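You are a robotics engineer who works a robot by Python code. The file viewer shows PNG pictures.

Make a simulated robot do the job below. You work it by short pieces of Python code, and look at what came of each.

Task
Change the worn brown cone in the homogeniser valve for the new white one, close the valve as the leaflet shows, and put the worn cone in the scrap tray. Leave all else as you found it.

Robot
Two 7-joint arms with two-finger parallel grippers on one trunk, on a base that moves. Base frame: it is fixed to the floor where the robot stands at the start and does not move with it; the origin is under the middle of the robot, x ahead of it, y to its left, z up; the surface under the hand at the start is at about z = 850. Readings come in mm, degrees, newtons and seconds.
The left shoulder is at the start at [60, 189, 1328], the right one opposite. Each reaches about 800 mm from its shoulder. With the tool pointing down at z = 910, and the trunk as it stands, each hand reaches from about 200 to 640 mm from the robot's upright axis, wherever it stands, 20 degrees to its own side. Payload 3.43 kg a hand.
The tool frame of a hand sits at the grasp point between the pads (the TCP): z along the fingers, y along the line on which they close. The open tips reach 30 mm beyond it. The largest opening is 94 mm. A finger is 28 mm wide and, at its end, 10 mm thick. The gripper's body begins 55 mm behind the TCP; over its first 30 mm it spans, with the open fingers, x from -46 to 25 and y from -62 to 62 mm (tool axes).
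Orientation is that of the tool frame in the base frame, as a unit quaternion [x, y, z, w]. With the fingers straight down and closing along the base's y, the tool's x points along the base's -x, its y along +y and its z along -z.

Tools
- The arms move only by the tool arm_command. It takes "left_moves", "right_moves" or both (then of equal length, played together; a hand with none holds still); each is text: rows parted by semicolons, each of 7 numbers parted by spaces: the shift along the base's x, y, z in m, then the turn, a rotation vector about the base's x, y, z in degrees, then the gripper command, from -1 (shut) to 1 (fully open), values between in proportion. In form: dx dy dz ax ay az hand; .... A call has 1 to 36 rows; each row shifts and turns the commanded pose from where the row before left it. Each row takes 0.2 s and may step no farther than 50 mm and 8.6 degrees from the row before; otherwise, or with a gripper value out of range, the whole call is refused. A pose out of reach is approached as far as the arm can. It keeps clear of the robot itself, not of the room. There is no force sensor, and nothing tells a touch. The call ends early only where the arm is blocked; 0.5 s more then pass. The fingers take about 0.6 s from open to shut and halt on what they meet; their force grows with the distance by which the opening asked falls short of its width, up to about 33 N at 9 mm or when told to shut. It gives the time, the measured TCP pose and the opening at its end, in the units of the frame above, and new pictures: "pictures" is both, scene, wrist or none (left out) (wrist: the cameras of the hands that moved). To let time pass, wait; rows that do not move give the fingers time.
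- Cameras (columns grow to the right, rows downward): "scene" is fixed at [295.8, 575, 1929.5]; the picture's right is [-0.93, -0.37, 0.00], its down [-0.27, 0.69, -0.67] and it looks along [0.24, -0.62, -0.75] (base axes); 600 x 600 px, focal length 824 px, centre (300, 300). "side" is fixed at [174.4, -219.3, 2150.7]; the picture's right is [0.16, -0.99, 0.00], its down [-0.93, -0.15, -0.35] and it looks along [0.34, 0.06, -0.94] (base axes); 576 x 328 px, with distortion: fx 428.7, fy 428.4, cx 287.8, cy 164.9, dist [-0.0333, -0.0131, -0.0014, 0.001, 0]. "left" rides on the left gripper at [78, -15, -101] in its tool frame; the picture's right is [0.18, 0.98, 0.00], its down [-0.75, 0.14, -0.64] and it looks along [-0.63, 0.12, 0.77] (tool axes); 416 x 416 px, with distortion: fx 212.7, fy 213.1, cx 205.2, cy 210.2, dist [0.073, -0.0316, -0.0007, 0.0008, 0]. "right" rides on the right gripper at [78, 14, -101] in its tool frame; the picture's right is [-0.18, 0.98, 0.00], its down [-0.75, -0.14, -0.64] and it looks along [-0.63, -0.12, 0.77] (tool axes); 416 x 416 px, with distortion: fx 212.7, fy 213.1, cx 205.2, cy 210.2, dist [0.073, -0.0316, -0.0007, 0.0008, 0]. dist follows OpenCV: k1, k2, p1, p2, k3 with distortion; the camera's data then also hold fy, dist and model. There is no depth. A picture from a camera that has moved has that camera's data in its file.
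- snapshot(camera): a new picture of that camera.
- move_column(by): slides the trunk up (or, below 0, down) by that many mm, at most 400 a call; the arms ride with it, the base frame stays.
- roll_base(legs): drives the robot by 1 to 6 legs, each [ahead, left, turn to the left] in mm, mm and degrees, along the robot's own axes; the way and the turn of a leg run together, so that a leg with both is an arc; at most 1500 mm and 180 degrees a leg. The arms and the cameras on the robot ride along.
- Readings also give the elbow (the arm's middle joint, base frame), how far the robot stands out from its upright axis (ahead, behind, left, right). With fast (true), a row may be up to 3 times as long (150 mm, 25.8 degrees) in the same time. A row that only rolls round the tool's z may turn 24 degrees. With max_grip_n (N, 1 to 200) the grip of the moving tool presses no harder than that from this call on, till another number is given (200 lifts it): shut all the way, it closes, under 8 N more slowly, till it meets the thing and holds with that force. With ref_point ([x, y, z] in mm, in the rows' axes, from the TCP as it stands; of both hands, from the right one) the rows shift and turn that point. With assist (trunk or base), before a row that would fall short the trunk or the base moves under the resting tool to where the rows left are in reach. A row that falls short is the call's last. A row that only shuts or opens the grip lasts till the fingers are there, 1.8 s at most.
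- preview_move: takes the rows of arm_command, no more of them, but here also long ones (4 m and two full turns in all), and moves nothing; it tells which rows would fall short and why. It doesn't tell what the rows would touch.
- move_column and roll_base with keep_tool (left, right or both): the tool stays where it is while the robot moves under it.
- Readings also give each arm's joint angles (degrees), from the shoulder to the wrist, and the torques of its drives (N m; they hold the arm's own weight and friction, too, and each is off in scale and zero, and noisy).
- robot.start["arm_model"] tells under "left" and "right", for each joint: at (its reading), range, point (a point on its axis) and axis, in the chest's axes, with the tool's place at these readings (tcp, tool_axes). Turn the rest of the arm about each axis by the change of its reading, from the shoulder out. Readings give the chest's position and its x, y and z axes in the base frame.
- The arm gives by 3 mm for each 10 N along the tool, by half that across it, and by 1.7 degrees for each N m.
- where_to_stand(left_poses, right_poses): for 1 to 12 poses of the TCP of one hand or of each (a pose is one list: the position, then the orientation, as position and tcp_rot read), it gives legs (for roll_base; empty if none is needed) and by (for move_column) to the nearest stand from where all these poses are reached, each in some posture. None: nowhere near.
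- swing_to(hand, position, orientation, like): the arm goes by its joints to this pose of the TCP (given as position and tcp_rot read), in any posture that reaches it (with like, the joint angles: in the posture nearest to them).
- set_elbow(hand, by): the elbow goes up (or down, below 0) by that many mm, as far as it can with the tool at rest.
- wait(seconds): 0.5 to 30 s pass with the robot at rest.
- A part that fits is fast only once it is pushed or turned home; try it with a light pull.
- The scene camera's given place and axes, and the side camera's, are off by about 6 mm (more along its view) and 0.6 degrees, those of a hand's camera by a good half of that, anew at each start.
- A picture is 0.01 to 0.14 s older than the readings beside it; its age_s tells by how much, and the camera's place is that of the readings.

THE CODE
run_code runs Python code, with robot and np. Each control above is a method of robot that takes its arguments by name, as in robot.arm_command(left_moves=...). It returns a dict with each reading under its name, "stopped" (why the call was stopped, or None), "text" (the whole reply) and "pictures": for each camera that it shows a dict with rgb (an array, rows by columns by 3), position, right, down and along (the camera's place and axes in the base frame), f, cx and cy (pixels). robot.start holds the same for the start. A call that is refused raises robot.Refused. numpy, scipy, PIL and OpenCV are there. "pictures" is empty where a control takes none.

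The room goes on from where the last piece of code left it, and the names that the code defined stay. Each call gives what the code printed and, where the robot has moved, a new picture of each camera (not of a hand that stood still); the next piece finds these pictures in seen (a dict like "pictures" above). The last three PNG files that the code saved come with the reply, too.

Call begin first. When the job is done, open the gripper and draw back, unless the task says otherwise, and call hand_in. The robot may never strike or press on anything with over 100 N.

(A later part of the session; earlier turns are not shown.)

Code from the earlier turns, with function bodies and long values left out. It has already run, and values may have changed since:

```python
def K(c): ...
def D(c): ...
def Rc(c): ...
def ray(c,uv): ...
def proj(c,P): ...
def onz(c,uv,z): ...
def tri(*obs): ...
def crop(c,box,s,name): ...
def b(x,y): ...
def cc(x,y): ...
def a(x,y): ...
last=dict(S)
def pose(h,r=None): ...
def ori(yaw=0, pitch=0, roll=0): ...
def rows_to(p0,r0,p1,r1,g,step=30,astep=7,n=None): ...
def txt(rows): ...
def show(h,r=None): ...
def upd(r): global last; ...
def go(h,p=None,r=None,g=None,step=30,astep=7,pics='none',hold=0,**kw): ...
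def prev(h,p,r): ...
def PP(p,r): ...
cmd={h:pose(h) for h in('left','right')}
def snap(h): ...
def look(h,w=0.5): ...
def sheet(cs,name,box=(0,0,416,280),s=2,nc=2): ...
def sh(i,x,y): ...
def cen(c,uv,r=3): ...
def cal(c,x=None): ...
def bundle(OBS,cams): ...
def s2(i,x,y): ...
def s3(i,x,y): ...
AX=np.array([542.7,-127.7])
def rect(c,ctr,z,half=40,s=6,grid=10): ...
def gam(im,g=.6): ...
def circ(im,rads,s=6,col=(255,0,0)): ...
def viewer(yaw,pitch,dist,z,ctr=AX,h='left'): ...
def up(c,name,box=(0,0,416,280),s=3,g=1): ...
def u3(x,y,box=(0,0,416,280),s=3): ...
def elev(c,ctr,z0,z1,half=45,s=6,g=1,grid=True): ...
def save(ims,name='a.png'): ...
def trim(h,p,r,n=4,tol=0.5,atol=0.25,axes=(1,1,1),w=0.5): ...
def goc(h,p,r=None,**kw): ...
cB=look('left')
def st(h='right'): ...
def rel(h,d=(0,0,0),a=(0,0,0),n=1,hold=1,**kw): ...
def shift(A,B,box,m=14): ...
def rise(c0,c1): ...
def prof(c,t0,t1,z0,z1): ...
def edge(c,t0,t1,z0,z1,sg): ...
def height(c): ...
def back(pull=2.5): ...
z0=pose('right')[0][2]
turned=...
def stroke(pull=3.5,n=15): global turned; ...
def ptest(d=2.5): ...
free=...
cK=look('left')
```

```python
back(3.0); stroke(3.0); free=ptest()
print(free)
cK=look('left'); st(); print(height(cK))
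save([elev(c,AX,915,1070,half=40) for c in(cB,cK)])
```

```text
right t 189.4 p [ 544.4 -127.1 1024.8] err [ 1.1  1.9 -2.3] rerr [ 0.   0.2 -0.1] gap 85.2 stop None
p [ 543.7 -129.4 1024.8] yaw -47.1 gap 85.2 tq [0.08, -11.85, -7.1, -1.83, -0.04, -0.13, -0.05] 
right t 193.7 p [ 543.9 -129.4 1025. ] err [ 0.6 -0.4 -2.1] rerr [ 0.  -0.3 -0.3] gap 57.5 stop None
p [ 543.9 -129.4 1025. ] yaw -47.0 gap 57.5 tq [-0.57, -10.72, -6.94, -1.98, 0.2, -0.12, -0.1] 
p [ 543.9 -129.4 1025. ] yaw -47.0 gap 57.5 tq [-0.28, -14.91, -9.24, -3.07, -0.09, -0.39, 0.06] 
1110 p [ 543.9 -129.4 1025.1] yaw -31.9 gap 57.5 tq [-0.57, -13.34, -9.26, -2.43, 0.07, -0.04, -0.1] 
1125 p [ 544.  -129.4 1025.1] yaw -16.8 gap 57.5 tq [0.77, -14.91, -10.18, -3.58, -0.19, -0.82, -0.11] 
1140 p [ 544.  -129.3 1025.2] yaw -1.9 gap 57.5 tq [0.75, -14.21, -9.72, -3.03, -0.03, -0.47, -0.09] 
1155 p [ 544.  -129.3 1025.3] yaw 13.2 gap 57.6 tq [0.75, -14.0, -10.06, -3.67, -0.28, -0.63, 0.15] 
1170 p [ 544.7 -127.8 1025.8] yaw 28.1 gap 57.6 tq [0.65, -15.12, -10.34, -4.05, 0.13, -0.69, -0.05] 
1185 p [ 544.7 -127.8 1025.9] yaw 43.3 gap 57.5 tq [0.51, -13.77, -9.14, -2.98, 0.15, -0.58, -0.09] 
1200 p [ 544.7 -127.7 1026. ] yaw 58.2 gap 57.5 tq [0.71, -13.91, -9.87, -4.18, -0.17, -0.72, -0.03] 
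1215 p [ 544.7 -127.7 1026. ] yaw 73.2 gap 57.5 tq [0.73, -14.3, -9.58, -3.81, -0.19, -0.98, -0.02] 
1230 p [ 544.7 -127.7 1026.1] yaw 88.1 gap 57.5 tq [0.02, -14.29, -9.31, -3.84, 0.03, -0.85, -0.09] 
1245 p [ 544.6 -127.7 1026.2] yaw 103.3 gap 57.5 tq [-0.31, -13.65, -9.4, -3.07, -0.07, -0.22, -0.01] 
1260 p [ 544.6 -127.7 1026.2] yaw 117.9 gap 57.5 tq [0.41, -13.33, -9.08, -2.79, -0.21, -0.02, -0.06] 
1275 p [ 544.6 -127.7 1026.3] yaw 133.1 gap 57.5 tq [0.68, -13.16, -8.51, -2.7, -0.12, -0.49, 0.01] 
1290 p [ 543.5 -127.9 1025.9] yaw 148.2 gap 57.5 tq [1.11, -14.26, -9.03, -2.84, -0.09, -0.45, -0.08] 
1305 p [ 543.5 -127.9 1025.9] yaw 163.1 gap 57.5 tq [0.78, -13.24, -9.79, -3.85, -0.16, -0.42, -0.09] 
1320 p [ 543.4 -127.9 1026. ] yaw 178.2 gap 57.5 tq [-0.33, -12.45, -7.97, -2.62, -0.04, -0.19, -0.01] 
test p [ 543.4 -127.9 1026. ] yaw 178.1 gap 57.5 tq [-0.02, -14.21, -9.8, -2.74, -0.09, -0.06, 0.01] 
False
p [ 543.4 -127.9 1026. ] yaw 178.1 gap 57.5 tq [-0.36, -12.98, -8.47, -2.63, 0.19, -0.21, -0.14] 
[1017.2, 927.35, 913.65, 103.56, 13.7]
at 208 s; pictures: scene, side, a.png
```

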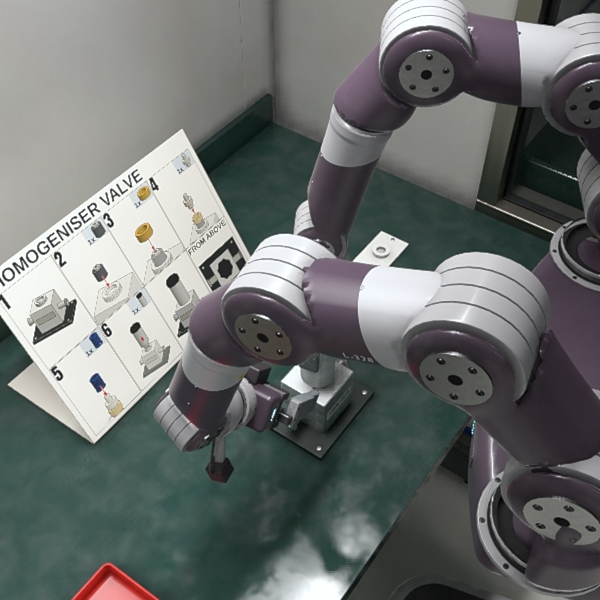

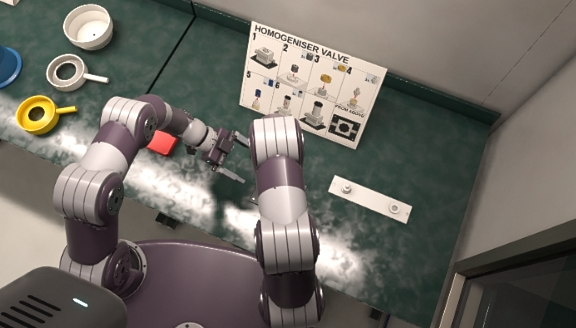

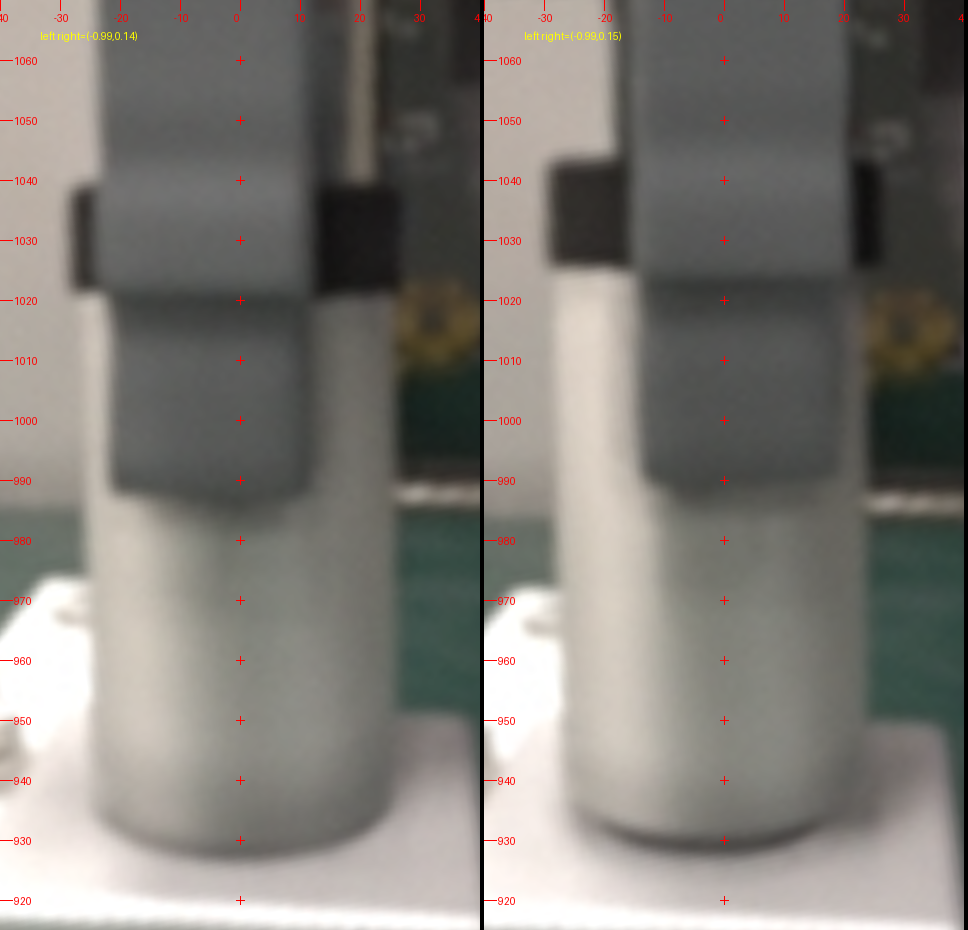

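```python
import time; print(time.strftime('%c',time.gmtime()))
for k in range(2):
    back(3.0); stroke(3.5 if k==0 else 3.0); free=ptest()
    print(free)
    if free or turned%225!=195: break
cK=look('left'); st(); print(height(cK))
save([elev(c,AX,915,1070,half=40) for c in(cB,cK)])
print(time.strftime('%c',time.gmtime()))
```

```text
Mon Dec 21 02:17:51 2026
right t 209.0 p [ 543.2 -127.4 1024.5] err [-0.1  1.6 -3.5] rerr [-0.5  0.1 -0.1] gap 84.7 stop None
p [ 544.5 -128.  1025.4] yaw -46.8 gap 84.7 tq [0.6, -11.58, -7.36, -1.55, 0.03, -0.15, -0.05] 
right t 213.5 p [ 544.5 -128.4 1024.9] err [ 1.2  0.6 -3.1] rerr [-0.1 -0.2 -0.2] gap 58.1 stop None
p [ 544.5 -128.4 1024.9] yaw -46.9 gap 58.1 tq [-0.5, -12.31, -8.52, -2.86, 0.1, -0.53, -0.08] 
p [ 544.5 -128.5 1024.9] yaw -46.9 gap 58.1 tq [-0.51, -15.07, -9.76, -2.89, -0.04, -0.25, 0.04] 
1335 p [ 544.5 -128.5 1024.9] yaw -31.8 gap 58.1 tq [-0.31, -14.26, -9.16, -2.68, -0.04, -0.27, -0.04] 
1350 p [ 544.5 -128.5 1025. ] yaw -16.9 gap 58.1 tq [0.57, -13.97, -9.31, -3.14, 0.12, -0.19, -0.08] 
1365 p [ 544.5 -128.5 1025.1] yaw -1.8 gap 58.1 tq [0.78, -15.21, -10.3, -3.23, -0.27, -0.2, 0.05] 
1380 p [ 544.5 -128.5 1025.2] yaw 13.1 gap 58.1 tq [-0.36, -15.6, -11.04, -3.86, -0.16, -0.56, -0.02] 
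1395 p [ 544.5 -128.5 1025.2] yaw 28.1 gap 58.1 tq [0.82, -15.81, -10.87, -4.24, -0.16, -0.79, -0.1] 
1410 p [ 544.5 -128.5 1025.3] yaw 43.1 gap 58.1 tq [0.62, -15.1, -10.76, -4.06, -0.28, -0.66, 0.02] 
1425 p [ 544.5 -128.6 1025.4] yaw 58.1 gap 58.1 tq [0.03, -14.39, -9.84, -3.21, 0.08, -0.12, -0.13] 
1440 p [ 543.5 -127.1 1026.6] yaw 73.0 gap 58.1 tq [-0.07, -13.45, -9.05, -2.13, 0.05, -0.07, -0.12] 
1455 p [ 543.6 -126.9 1026.4] yaw 88.2 gap 58.1 tq [-0.14, -12.45, -8.89, -2.71, 0.04, -0.15, -0.08] 
1470 p [ 543.6 -127.6 1026.2] yaw 103.3 gap 58.1 tq [0.22, -13.69, -8.23, -2.03, -0.06, -0.11, -0.03] 
1485 p [ 544.5 -128.1 1026.5] yaw 118.2 gap 58.1 tq [0.27, -13.15, -8.73, -2.19, -0.05, 0.0, -0.01] 
1500 p [ 544.1 -127.6 1026.8] yaw 133.1 gap 58.1 tq [0.0, -12.94, -8.8, -2.93, 0.03, -0.11, -0.06] 
1515 p [ 544.5 -128.1 1026. ] yaw 148.1 gap 58.1 tq [0.69, -12.79, -8.55, -2.61, 0.0, -0.15, -0.09] 
1530 p [ 543.9 -127.4 1026.3] yaw 163.1 gap 58.1 tq [-0.21, -13.0, -8.53, -2.53, -0.04, -0.23, 0.02] 
1545 p [ 544.  -127.7 1026.1] yaw 178.2 gap 58.1 tq [0.65, -12.74, -8.67, -2.51, -0.03, -0.06, -0.05] 
test p [ 545.  -129.4 1028.4] yaw 178.2 gap 58.1 tq [0.45, -13.69, -8.66, -2.25, -0.02, -0.11, -0.03] 
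True
p [ 545.  -129.4 1028.5] yaw 178.2 gap 58.1 tq [0.19, -13.12, -8.61, -2.6, -0.06, -0.09, -0.03] 
[1020.32, 927.39, 913.71, 106.61, 13.68]
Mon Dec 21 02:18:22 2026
at 228 s; pictures: scene, side, a.png
```

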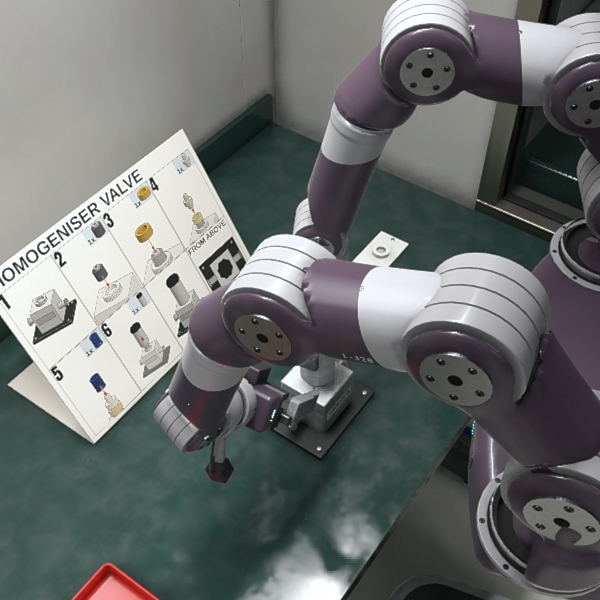

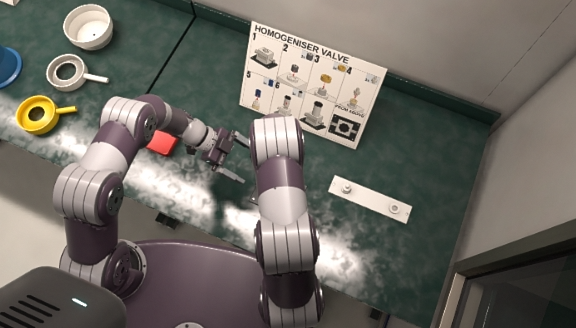

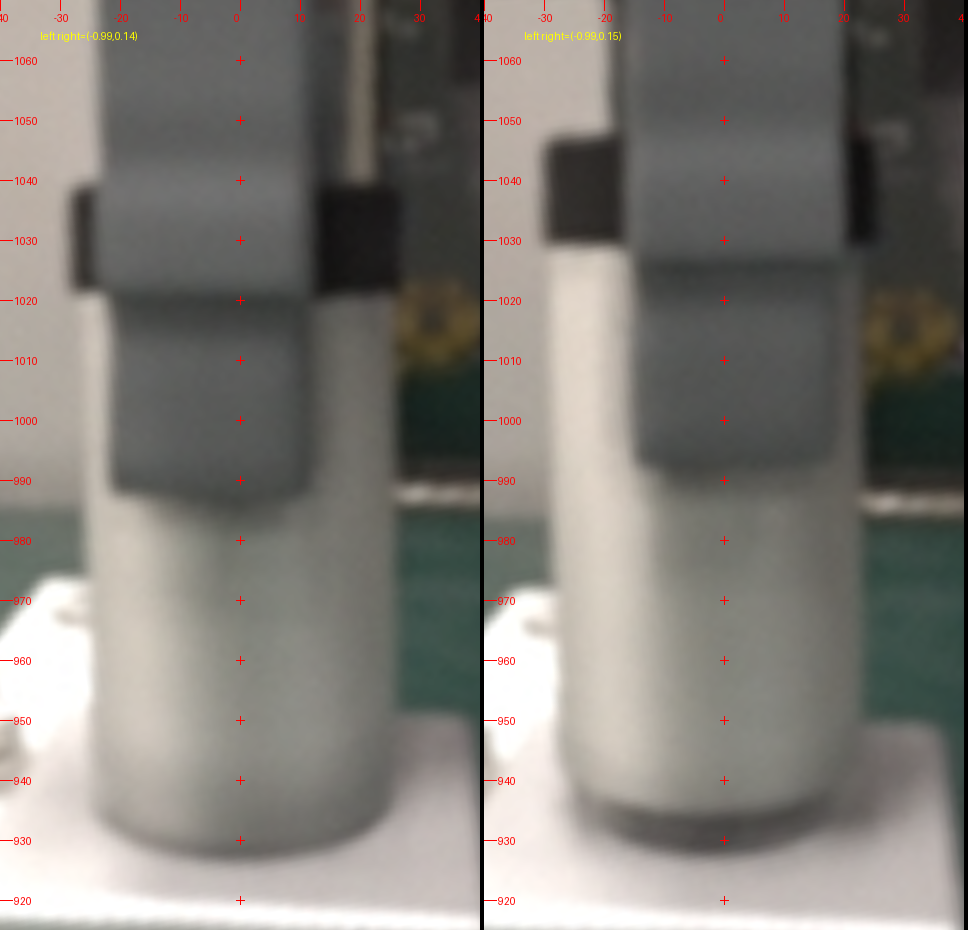

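```python
AXR=np.array([543.6,-128.2])
cmd['right']=(np.r_[AXR+[0.6,-0.3],1028.0],cmd['right'][1])
cs=[]
for dz in(12,25,30,40):
    rel('right',(0,0,dz),n=int(dz/4),hold=2); st()
    cs.append(look('left'))
save([elev(c,AX,915,1075,half=32) for c in cs])
```

```text
p [ 543.6 -129.3 1042.6] yaw 178.2 gap 58.1 tq [0.71, -12.71, -9.0, -3.08, -0.06, -0.09, -0.05] 
p [ 545.5 -127.5 1066.9] yaw 178.2 gap 58.1 tq [0.29, -12.26, -8.82, -3.33, -0.05, -0.17, -0.05] 
p [ 546.2 -129.  1095.9] yaw 178.2 gap 58.1 tq [0.14, -11.86, -8.86, -3.16, -0.03, -0.14, -0.02] 
p [ 543.7 -126.6 1135.5] yaw 178.2 gap 58.1 tq [0.21, -11.14, -8.92, -3.86, 0.02, -0.1, -0.07]
at 237 s; pictures: scene, right, side, a.png
```

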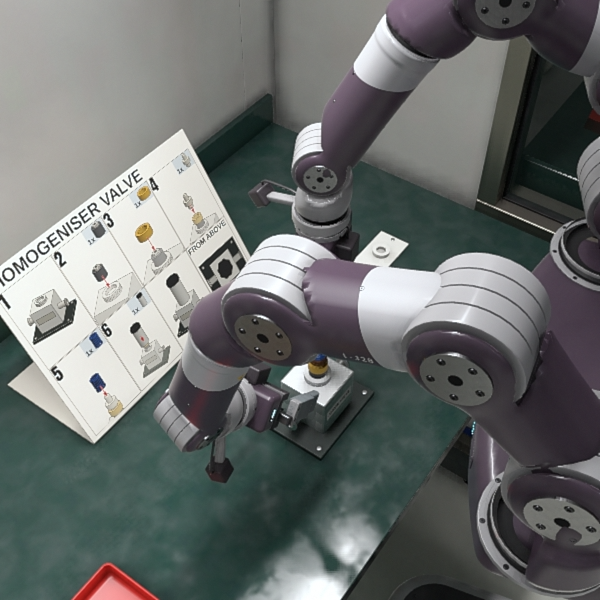

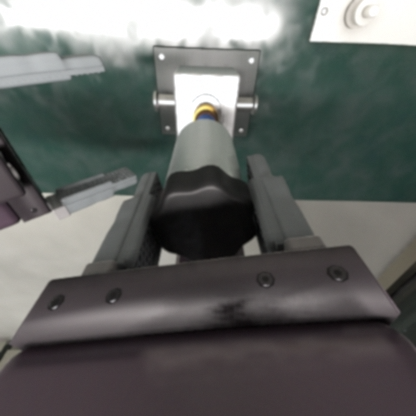

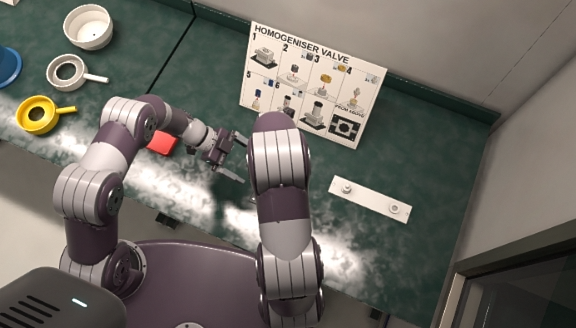

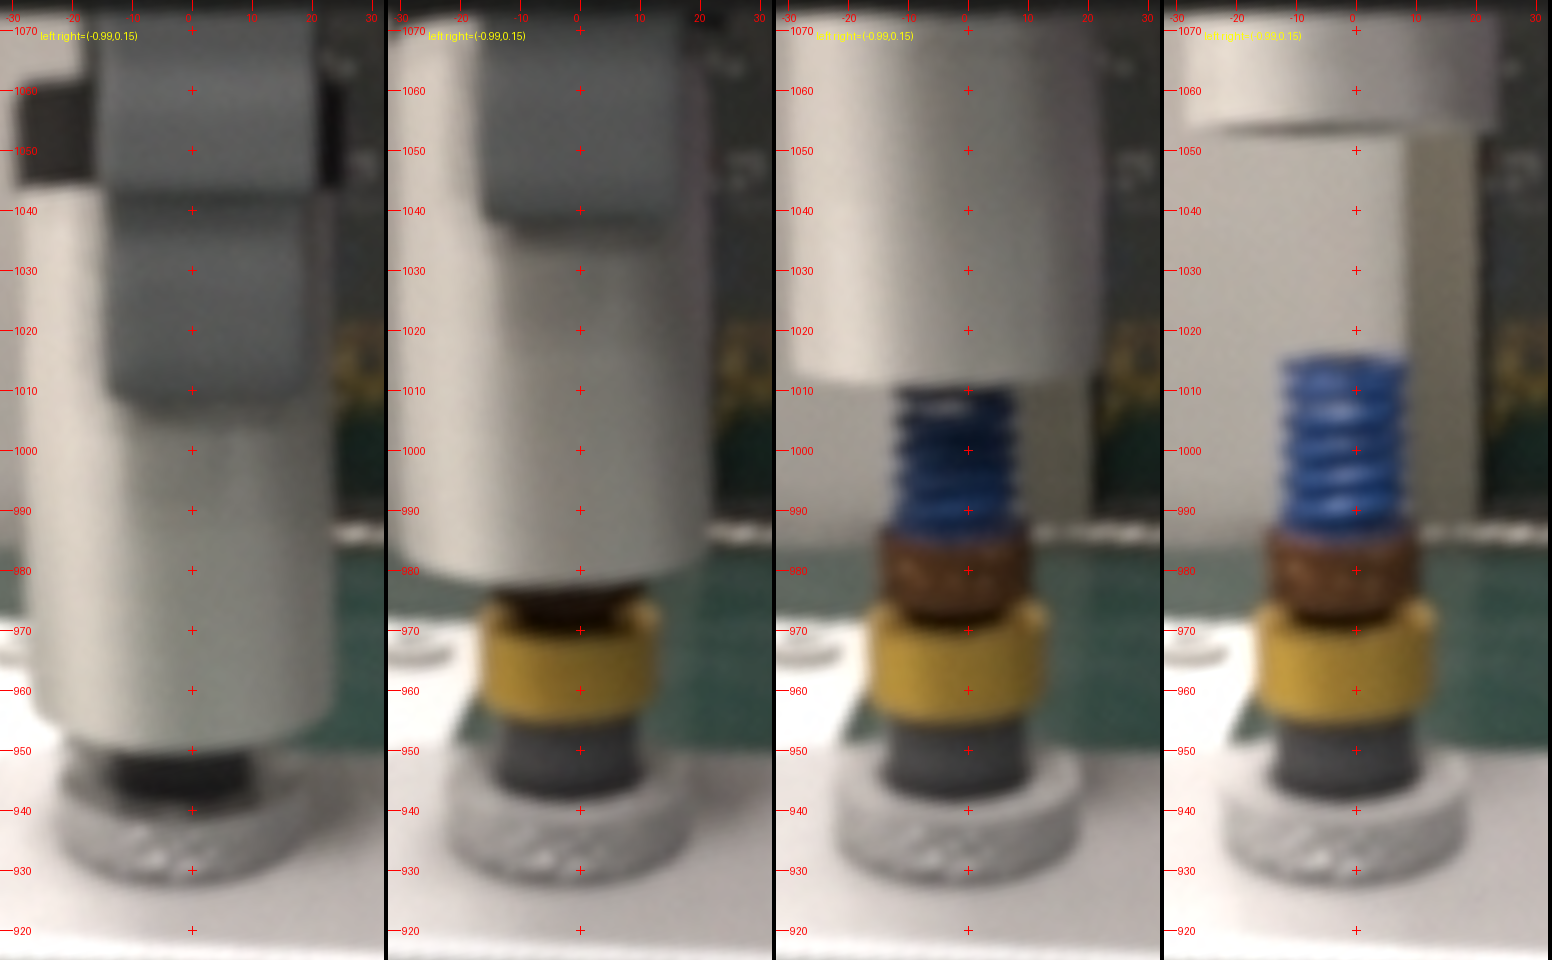

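```python
cStack0=cs[3]
rel('right',(0,0,10)); 
go('right',[480,-260,1140],None,step=20)
rel('right',a=(0,0,-180),n=15,hold=2)
cmd['right']=(cmd['right'][0],ori(-1.8))
CAPXY=np.array([435,-395.])
go('right',[*CAPXY,1050],step=20); goc('right',[*CAPXY,950],step=15); st()
cr=look('right')
for i in range(14):
    rel('right',(0,0,-2),hold=2); st()
    if pose('right')[0][2]-cmd['right'][0][2]>2.6: break
print(cmd['right'][0])
```

```text
right t 240.4 p [ 503.8 -209.8 1143.5] err [23.8 50.2  3.5] rerr [-1.   0.1 -0.2] gap 58.1 stop None
right t 246.9 p [ 459.6 -341.8 1053.8] err [24.6 53.2  3.8] rerr [0.9 0.1 0.1] gap 58.1 stop None
right t 248.8 p [ 461.8 -345.1  954.6] err [26.8 49.9  4.6] rerr [0.9 0.1 0.1] gap 58.1 stop None
trim 3 right t 253.2 p [ 434.4 -393.5  949.6] err [-0.6  1.5 -0.4] rerr [-0.2 -0.1 -0.1] gap 58.1 stop None
p [ 434.4 -393.5  949.6] yaw -1.9 gap 58.1 tq [0.28, -12.34, -6.72, -0.72, -0.08, -0.06, -0.03] 
p [ 434.3 -394.1  947.7] yaw -1.8 gap 58.1 tq [0.37, -12.41, -6.62, -0.62, -0.09, -0.11, -0.04] 
p [ 434.1 -393.7  946.5] yaw -1.9 gap 58.1 tq [0.28, -12.01, -6.73, -0.55, -0.03, -0.11, -0.03] 
p [ 433.6 -394.6  943.7] yaw -1.8 gap 58.1 tq [0.11, -12.28, -6.72, -0.92, -0.06, -0.09, -0.03] 
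p [ 433.8 -393.8  940.8] yaw -1.8 gap 58.1 tq [0.58, -12.38, -6.92, -0.57, -0.09, -0.02, -0.08] 
p [ 433.6 -393.   939. ] yaw -1.8 gap 58.1 tq [0.37, -12.06, -7.29, -0.72, -0.02, -0.06, -0.02] 
p [ 434.9 -393.5  938.3] yaw -1.4 gap 58.1 tq [0.73, -11.82, -6.92, -0.52, -0.02, -0.2, -0.07] 
p [ 433.8 -392.5  935.7] yaw -1.4 gap 58.1 tq [0.7, -12.45, -7.09, -0.45, -0.04, -0.04, -0.06] 
p [ 433.7 -394.2  935.1] yaw -1.4 gap 58.1 tq [0.28, -12.06, -6.54, -0.63, -0.05, -0.08, -0.05] 
p [ 434.4 -392.9  934.5] yaw -1.5 gap 58.1 tq [0.47, -10.66, -5.42, -0.81, -0.15, -0.02, -0.05] 
p [ 434.4 -392.8  934.5] yaw -1.5 gap 58.1 tq [-0.04, -8.89, -3.85, 0.45, -0.15, 0.31, -0.04] 
[ 435. -395.  930.]
at 261 s; pictures: scene, right, side
```

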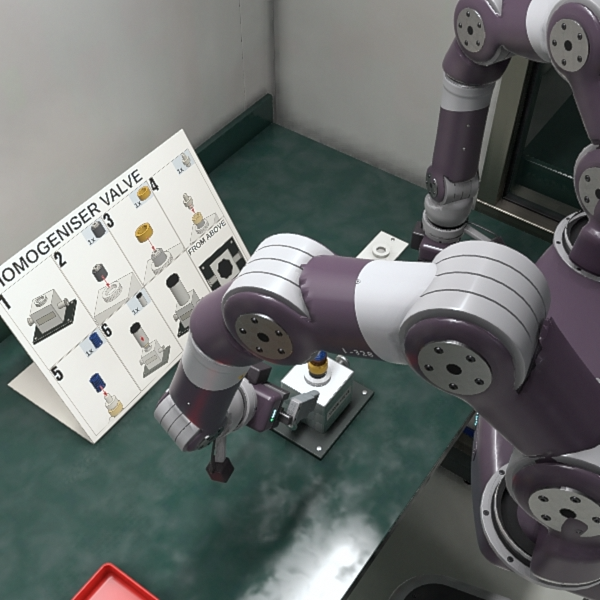

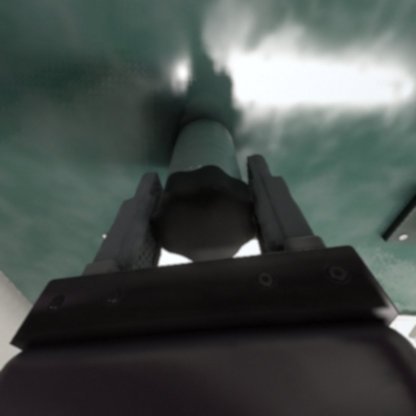

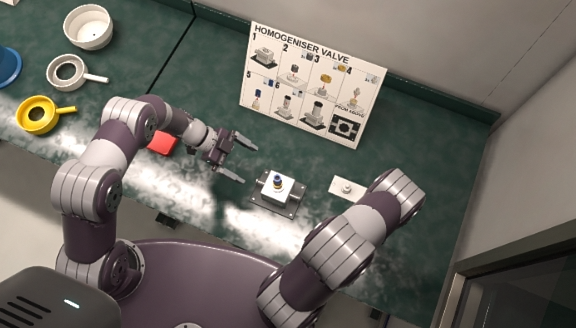

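```python
_go=go
def go(h,p=None,r=None,**kw):
    res=_go(h,p,r,**kw); pm,rm=pose(h)
    if res['stopped'] or np.linalg.norm(pm-cmd[h][0])>10 or np.linalg.norm((rm*cmd[h][1].inv()).as_rotvec(degrees=True))>3:
        cmd[h]=(pm,rm); print(res['text']); raise RuntimeError('fell short')
    return res
rel('right',(0,0,2.5),hold=2); st(); CAPP=pose('right'); crCap=look('right')
go('right',g=0.8); upd(robot.wait(seconds=0.5)); st(); crCap2=look('right')
go('right',cmd['right'][0]+[0,0,80],step=15)
go('right',[500,-300,1090],ori(-8),g=1)
```

```text
p [ 434.2 -392.9  934.5] yaw -1.5 gap 58.1 tq [0.08, -10.24, -5.93, -0.64, -0.02, -0.06, -0.08] 
right t 262.8 p [ 433.6 -394.   932.4] err [-1.4  1.  -0.1] rerr [-0.1  0.   0.4] gap 85.2 stop None
p [ 433.6 -393.9  932.5] yaw -1.4 gap 85.2 tq [0.19, -10.48, -5.76, -0.76, 0.01, -0.11, -0.02] 
right t 265.5 p [ 432.9 -394.4 1012.3] err [-2.1  0.6 -0.2] rerr [-0.1  0.   0.5] gap 85.2 stop None
right t 266.8 p [ 478.8 -329.6 1067. ] err [-21.2 -29.6 -23. ] rerr [-0.4 -0.3  2. ] gap 93.9 stop None
t: 266.8
left_position: [570.1, -19.8, 1031.7]
left_tcp_rot: [0.694, 0.585, -0.322, 0.269]
left_finger_gap: 94.1
left_joint angles: [-3.4, 43.4, 51.9, 65.9, 69.3, 54.2, -156.5]
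left_joint torques: [-0.82, -12.22, -8.62, -2.69, 0.37, 0.89, 0.01]
left_elbow: [475.0, 142.0, 1412.0]
right_position: [478.8, -329.6, 1067.0]
right_tcp_rot: [0.052, 0.999, -0.003, 0.003]
right_finger_gap: 93.9
right_joint angles: [21.6, 47.3, -3.9, 136.8, 25.7, -0.7, -41.6]
right_joint torques: [0.12, -10.89, -5.13, -1.01, -0.1, -0.04, -0.03]
right_elbow: [443.9, -312.0, 1541.9]
right hand out of reach, approached as far as the arm can: row 4 (row 4: the arm can't take that pose from this posture; short by 15.0 mm and 1.0 degrees)
right joints allow a turn about the tool's z of: [350.0, -150.0]
trunk travel left (down, up): [-916.0, 74.0]
robot x, y, heading: [151.0, -30.1, -0.3]
stands out: [498.0, 261.0, 257.0, 359.0]
chest position: [154.3, -31.8, 1344.3]
chest axes: [[1.0, -0.0047, -0.0018], [0.0047, 1.0, 0.0008], [0.0018, -0.0008, 1.0]]
Traceback (most recent call last):
  File "code40", line 11, in <module>
    go('right',[500,-300,1090],ori(-8),g=1)
    ~~^^^^^^^^^^^^^^^^^^^^^^^^^^^^^^^^^^^^^
  File "code40", line 6, in go
    cmd[h]=(pm,rm); print(res['text']); raise RuntimeError('fell short')
                                        ^^^^^^^^^^^^^^^^^^^^^^^^^^^^^^^^
RuntimeError: fell short
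at 267 s; pictures: scene, right, side
```

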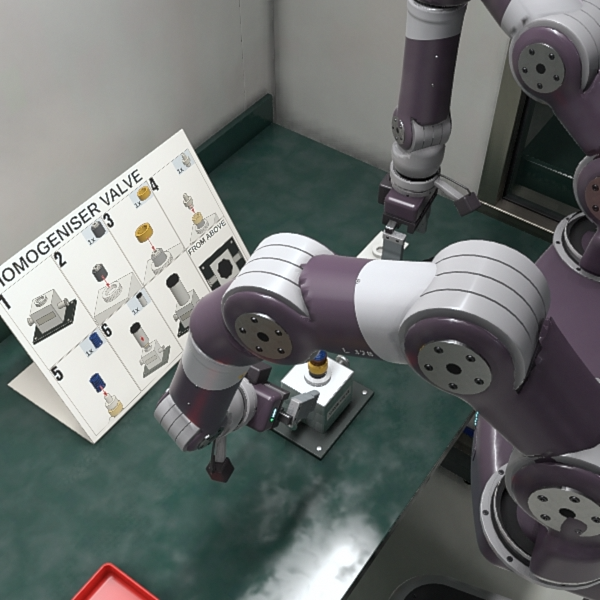

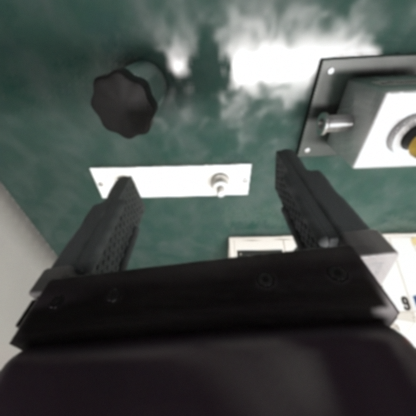

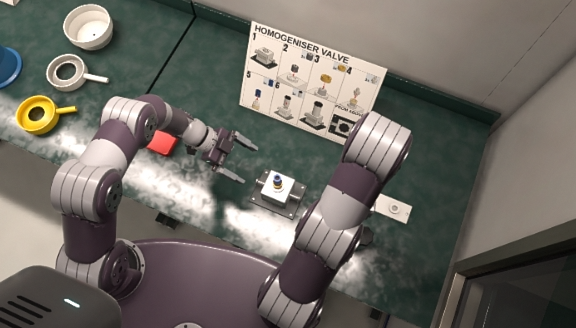

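```python
prev('right',[570,-330,1080],ori(-8))
go('right',[570,-330,1080],ori(-8),step=15); print(last['right_joint angles'])
```

```text
every row is in reach
right t 267.5 p [ 482.4 -328.4 1066.9] err [-87.6   1.6 -13.1] rerr [-0.4 -0.5  1.9] gap 93.9 stop None
t: 267.5
left_position: [570.4, -19.7, 1031.6]
left_tcp_rot: [0.694, 0.585, -0.322, 0.269]
left_finger_gap: 94.1
left_joint angles: [-3.4, 43.4, 51.9, 65.9, 69.2, 54.2, -156.5]
left_joint torques: [-0.6, -12.98, -8.27, -2.05, 0.43, 0.88, -0.02]
left_elbow: [475.0, 142.0, 1412.0]
right_position: [482.4, -328.4, 1066.9]
right_tcp_rot: [0.053, 0.999, -0.003, 0.005]
right_finger_gap: 93.9
right_joint angles: [21.5, 48.7, -6.6, 137.6, 26.4, -0.4, -42.2]
right_joint torques: [0.85, -11.4, -5.46, -0.73, -0.03, -0.12, -0.11]
right_elbow: [447.9, -313.3, 1543.9]
right hand out of reach, approached as far as the arm can: row 1 (row 1: the arm can't take that pose from this posture; short by 11.0 mm and 0.0 degrees)
right joints allow a turn about the tool's z of: [350.0, -180.0]
trunk travel left (down, up): [-916.0, 74.0]
robot x, y, heading: [151.0, -30.0, -0.3]
stands out: [498.0, 261.0, 257.0, 359.0]
chest position: [154.6, -31.6, 1344.3]
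chest axes: [[1.0, -0.0047, -0.002], [0.0047, 1.0, 0.0006], [0.002, -0.0006, 1.0]]
Traceback (most recent call last):
  File "code41", line 3, in <module>
    go('right',[570,-330,1080],ori(-8),step=15); print(last['right_joint angles'])
    ~~^^^^^^^^^^^^^^^^^^^^^^^^^^^^^^^^^^^^^^^^^
  File "code40", line 6, in go
    cmd[h]=(pm,rm); print(res['text']); raise RuntimeError('fell short')
                                        ^^^^^^^^^^^^^^^^^^^^^^^^^^^^^^^^
RuntimeError: fell short
at 267 s; pictures: scene, right, side
```

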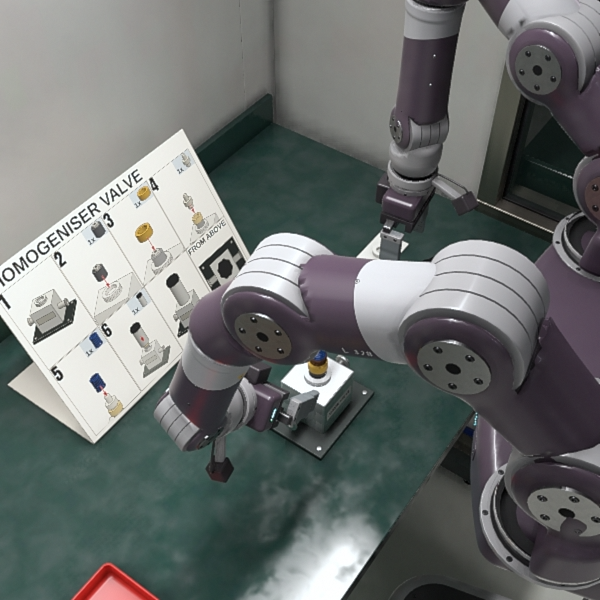

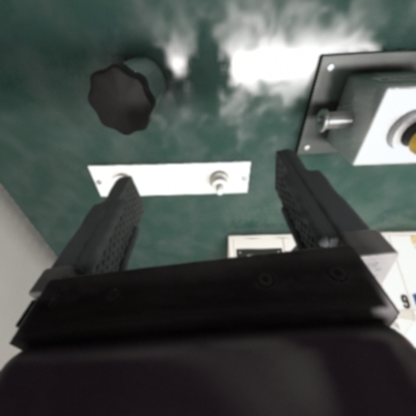

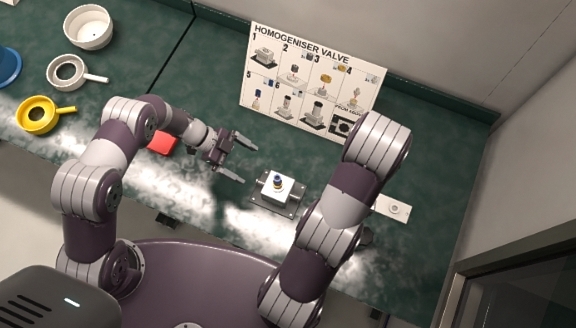

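```python
def swing(h,p,o,like):
    r=upd(robot.swing_to(hand=h,position=list(map(float,p)),orientation=list(map(float,o.as_quat())),like=like))
    cmd[h]=(np.array(p,float),o); show(h); print(r[h+'_joint angles']); return r
swing('right',[555,-325,1130],ori(-8),[16.5,20.9,24.5,107.5,0,26.8,-8])
```

```text
right t 269.1 p [ 556.1 -325.8 1131. ] err [ 1.1 -0.8  1. ] rerr [ 0.4  0.1 -0.1] gap 93.9 stop None
[17.0, 43.1, -17.3, 128.4, 0.6, 25.9, -9.7]
at 269 s; pictures: scene, right, side
```

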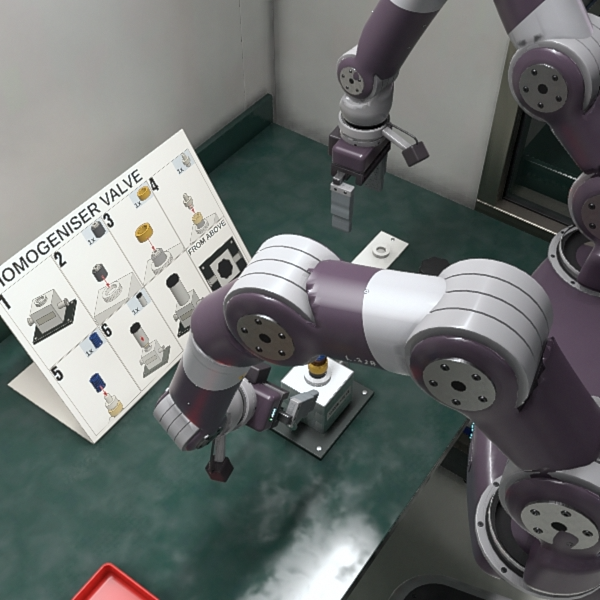

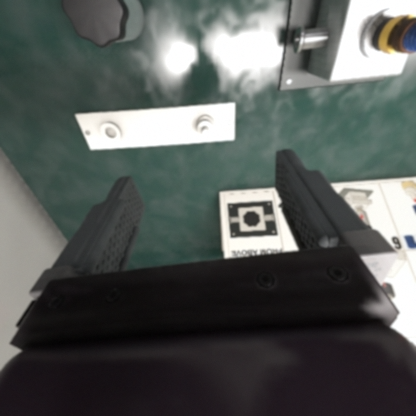

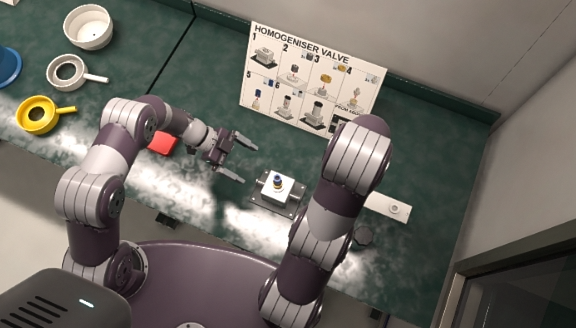

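```python
print(last['right_elbow'],last['chest position'])
YS=-8
go('right',[*AXR,1110],ori(YS),step=20); print(last['right_joint angles'],last['right_elbow'])
r=upd(robot.set_elbow(hand='right',by=-20)); print(r['text'])
```

```text
[408.2, -278.7, 1564.5] [153.6, -30.7, 1321.7]
right t 271.6 p [ 543.1 -127.6 1108.7] err [-0.5  0.6 -1.3] rerr [-0.1  0.1 -0.1] gap 93.9 stop None
[-15.7, 43.8, -12.2, 129.3, 0.1, 19.0, 23.4] [428.2, -163.5, 1559.3]
t: 273.1
left_position: [570.4, -21.5, 1031.9]
left_tcp_rot: [0.694, 0.585, -0.322, 0.269]
left_finger_gap: 94.1
left_joint angles: [-3.4, 37.1, 47.2, 75.3, 68.2, 54.7, -154.7]
left_joint torques: [-0.63, -12.14, -8.91, -2.66, 0.37, 0.9, 0.04]
left_elbow: [468.3, 140.5, 1407.2]
right_position: [542.8, -127.4, 1109.1]
right_tcp_rot: [0.071, 0.997, 0.0, 0.0]
right_finger_gap: 93.9
right_joint angles: [-15.7, 46.6, -27.5, 136.4, 0.2, 24.5, 23.3]
right_joint torques: [0.3, -10.95, -5.67, -2.98, -0.05, -0.04, -0.07]
right_elbow: [404.9, -164.2, 1550.0]
trunk travel left (down, up): [-900.0, 90.0]
robot x, y, heading: [151.0, -30.1, -0.3]
stands out: [498.0, 261.0, 258.0, 269.0]
chest position: [153.5, -29.5, 1298.6]
chest axes: [[1.0, -0.0047, -0.0015], [0.0047, 1.0, -0.0001], [0.0015, 0.0001, 1.0]]
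at 273 s; pictures: scene, right, side
```

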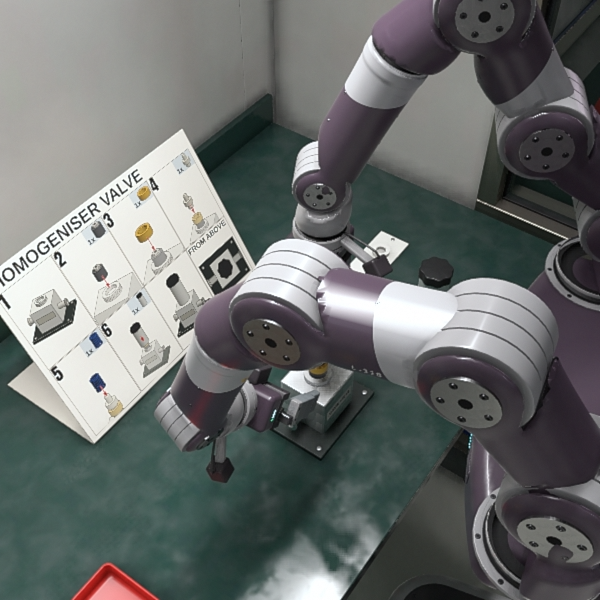

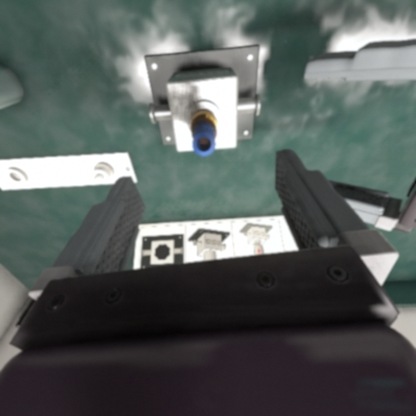

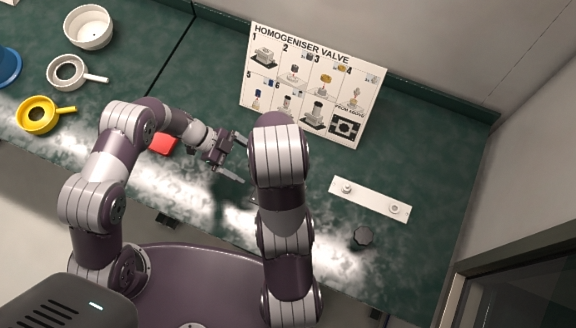

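```python
def J(h='right'): print(last[h+'_joint angles'],last[h+'_elbow'],last['chest position'],pose(h)[0])
upd(robot.set_elbow(hand='right',by=40)); J()
go('right',[AXR[0],-200,1065],step=20); J()
upd(robot.set_elbow(hand='right',by=-15)); J()
```

```text
[-15.7, 46.6, -27.5, 136.4, 0.2, 24.5, 23.3] [404.9, -164.2, 1550.0] [153.9, -29.5, 1298.6] [ 543.1 -127.3 1108.9]
right t 275.0 p [ 543.3 -198.3 1064.9] err [-0.3  1.7 -0.1] rerr [ 0.2  0.1 -0.1] gap 93.9 stop None
[-3.7, 52.4, -22.9, 137.0, 0.7, 13.6, 10.9] [445.2, -206.1, 1526.4] [153.7, -30.4, 1308.1] [ 543.3 -198.3 1064.9]
[-3.8, 52.4, -22.9, 137.1, 0.3, 13.5, 11.3] [445.2, -206.1, 1526.4] [153.7, -30.0, 1308.1] [ 543.1 -198.  1065. ]
at 276 s; pictures: scene, right, side
```

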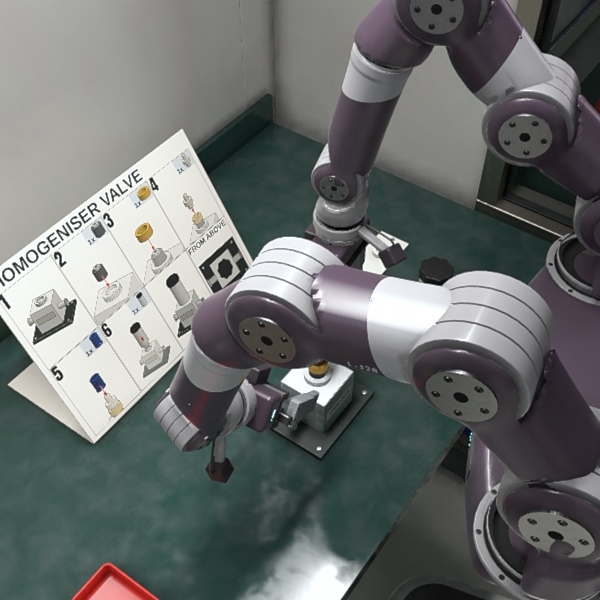

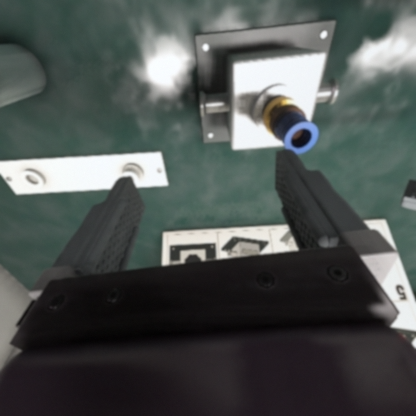

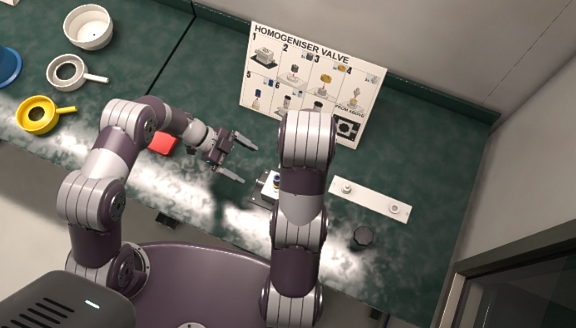

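```python
go('right',[580,-270,1130],step=20); J()
swing('right',[590,-280,1135],ori(-8),[10,18,40,92,0,30,-2]); J()
```

```text
right t 277.9 p [ 580.7 -269.  1129.1] err [ 0.7  1.  -0.9] rerr [ 0.1  0.1 -0.1] gap 93.9 stop None
[7.4, 48.2, -25.6, 128.8, 0.2, 28.7, 0.2] [420.6, -246.2, 1557.4] [153.7, -30.2, 1317.6] [ 580.7 -269.  1129.1]
right t 279.6 p [ 590.5 -278.7 1136.6] err [0.5 1.3 1.6] rerr [ 0.1  0.1 -0.1] gap 93.9 stop None
[8.8, 47.6, -26.6, 126.3, 0.2, 32.8, -1.1]
[8.8, 47.6, -26.6, 126.3, 0.2, 32.8, -1.1] [413.9, -252.9, 1550.1] [153.8, -30.3, 1306.9] [ 590.5 -278.7 1136.6]
at 280 s; pictures: scene, right, side
```

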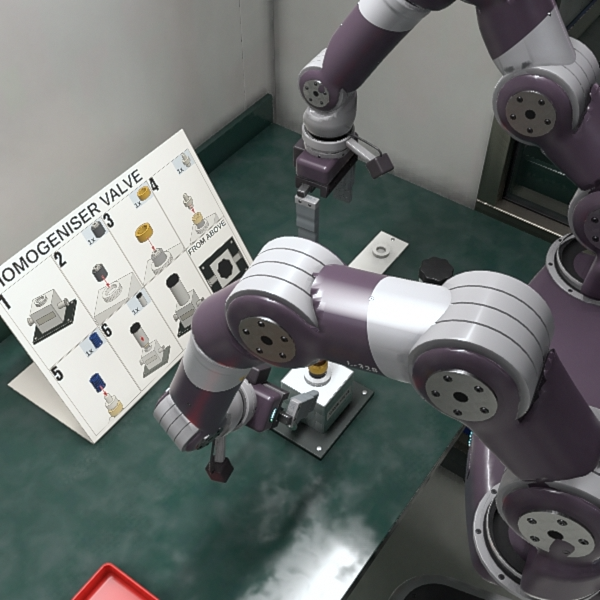

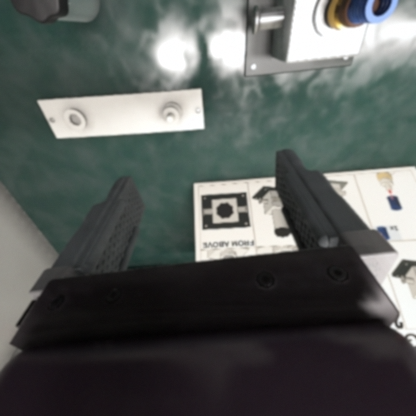

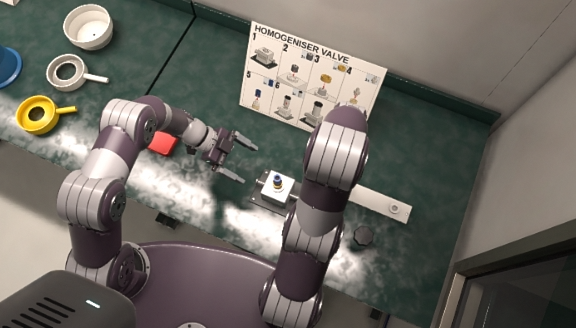

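```python
go('right',[650,-340,1050],step=20); J()
go('right',[660,-340,960],step=20); J()
upd(robot.set_elbow(hand='right',by=-25)); J(); print(last['text'])
```

```text
right t 281.5 p [ 651.  -340.9 1048.4] err [ 1.  -0.9 -1.6] rerr [ 0.1  0.2 -0.1] gap 93.9 stop None
[15.2, 67.7, -23.7, 103.8, 0.2, 32.3, -7.6] [478.9, -291.8, 1463.9] [154.4, -29.3, 1316.2] [ 651.  -340.9 1048.4]
right t 282.9 p [ 660.6 -340.3  957.9] err [ 0.6 -0.3 -2.1] rerr [ 0.1  0.1 -0.1] gap 93.9 stop None
[14.9, 81.6, -19.4, 91.6, 0.2, 26.3, -7.2] [512.0, -304.3, 1393.2] [154.6, -30.4, 1325.4] [ 660.6 -340.3  957.9]
[14.9, 82.8, -27.5, 96.8, 0.1, 28.0, -7.2] [505.3, -299.3, 1389.6] [155.2, -31.7, 1306.7] [ 661.  -340.3  958.1]
t: 284.7
left_position: [570.9, -20.1, 1031.7]
left_tcp_rot: [0.694, 0.585, -0.322, 0.269]
left_finger_gap: 94.1
left_joint angles: [-3.4, 40.5, 42.7, 78.3, 69.5, 54.0, -157.0]
left_joint torques: [-0.74, -12.18, -8.84, -2.75, 0.37, 0.9, 0.03]
left_elbow: [477.1, 143.6, 1409.3]
right_position: [661.0, -340.3, 958.1]
right_tcp_rot: [0.071, 0.997, 0.001, -0.001]
right_finger_gap: 93.9
right_joint angles: [14.9, 82.8, -27.5, 96.8, 0.1, 28.0, -7.2]
right_joint torques: [-0.01, -15.46, -8.11, -3.38, -0.02, 0.02, -0.04]
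right_elbow: [505.3, -299.3, 1389.6]
trunk travel left (down, up): [-878.0, 112.0]
robot x, y, heading: [151.0, -30.1, -0.3]
stands out: [562.0, 261.0, 257.0, 372.0]
chest position: [155.2, -31.7, 1306.7]
chest axes: [[1.0, -0.0047, -0.0022], [0.0047, 1.0, 0.0006], [0.0022, -0.0006, 1.0]]
at 285 s; pictures: scene, right, side
```

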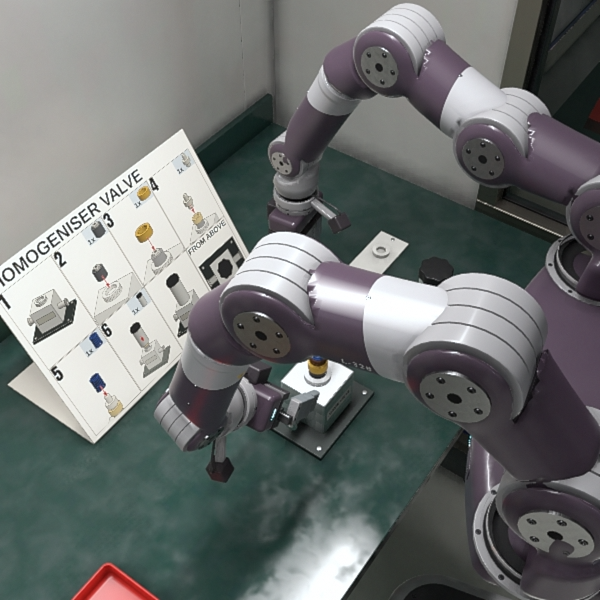

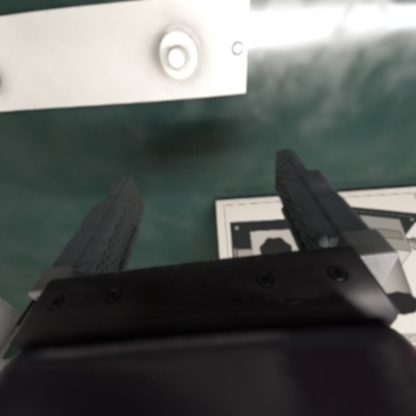

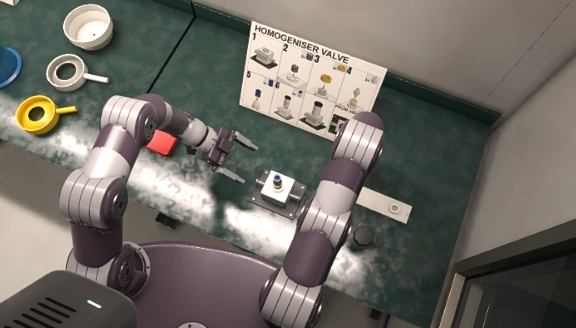

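```python
cN0=look('right')
go('right',[680,-340,940],step=20); J()
upd(robot.set_elbow(hand='right',by=40)); J()
upd(robot.set_elbow(hand='right',by=40)); J()
```

```text
right t 286.2 p [ 681.4 -340.5  940.4] err [ 1.4 -0.5  0.4] rerr [ 0.1  0.1 -0.1] gap 93.9 stop None
[14.2, 84.1, -17.4, 83.0, 0.1, 30.3, -6.5] [520.7, -297.4, 1361.8] [155.5, -30.7, 1316.1] [ 681.4 -340.5  940.4]
[14.2, 84.1, -17.4, 83.1, 0.1, 30.2, -6.5] [517.7, -298.7, 1363.4] [155.7, -30.7, 1316.0] [ 681.4 -340.5  940.3]
[14.2, 84.1, -17.4, 83.1, 0.1, 30.2, -6.5] [517.7, -298.7, 1363.4] [155.7, -30.7, 1316.0] [ 681.2 -340.5  940.2]
at 287 s; pictures: scene, right, side
```

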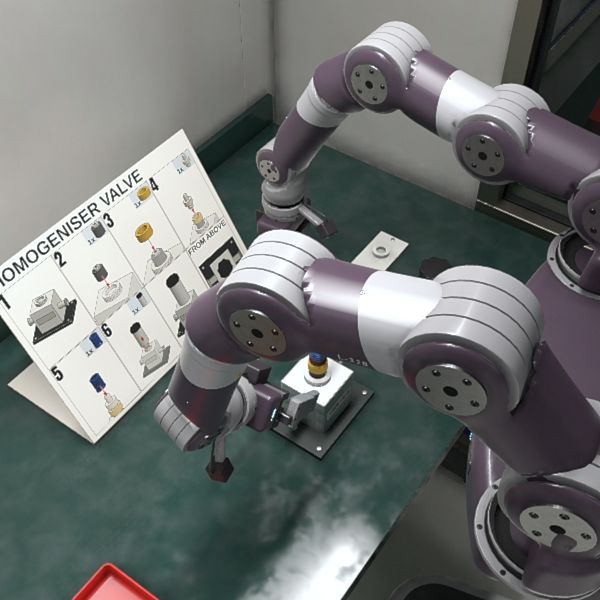

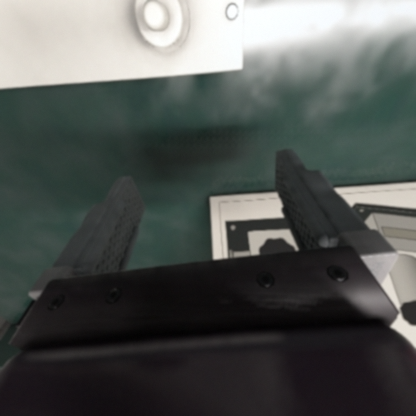

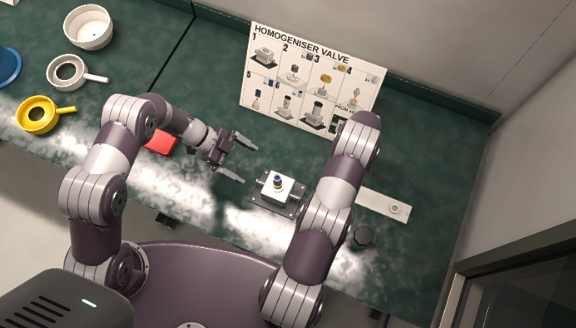

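```python
cN1=look('right')
prev('right',[665,-470,940],ori(-8))
go('right',[665,-470,940],step=20); J()
if last['right_joint angles'][2]>-10:
    upd(robot.set_elbow(hand='right',by=-30)); J()
```

```text
every row is in reach
right t 289.7 p [ 663.4 -471.3  938.6] err [-1.6 -1.3 -1.4] rerr [ 0.2  0.1 -0.1] gap 93.9 stop None
[28.8, 89.4, -17.5, 69.4, 0.1, 38.8, -21.1] [491.1, -375.5, 1336.7] [154.2, -31.5, 1315.5] [ 663.4 -471.3  938.6]
at 290 s; pictures: scene, right, side
```

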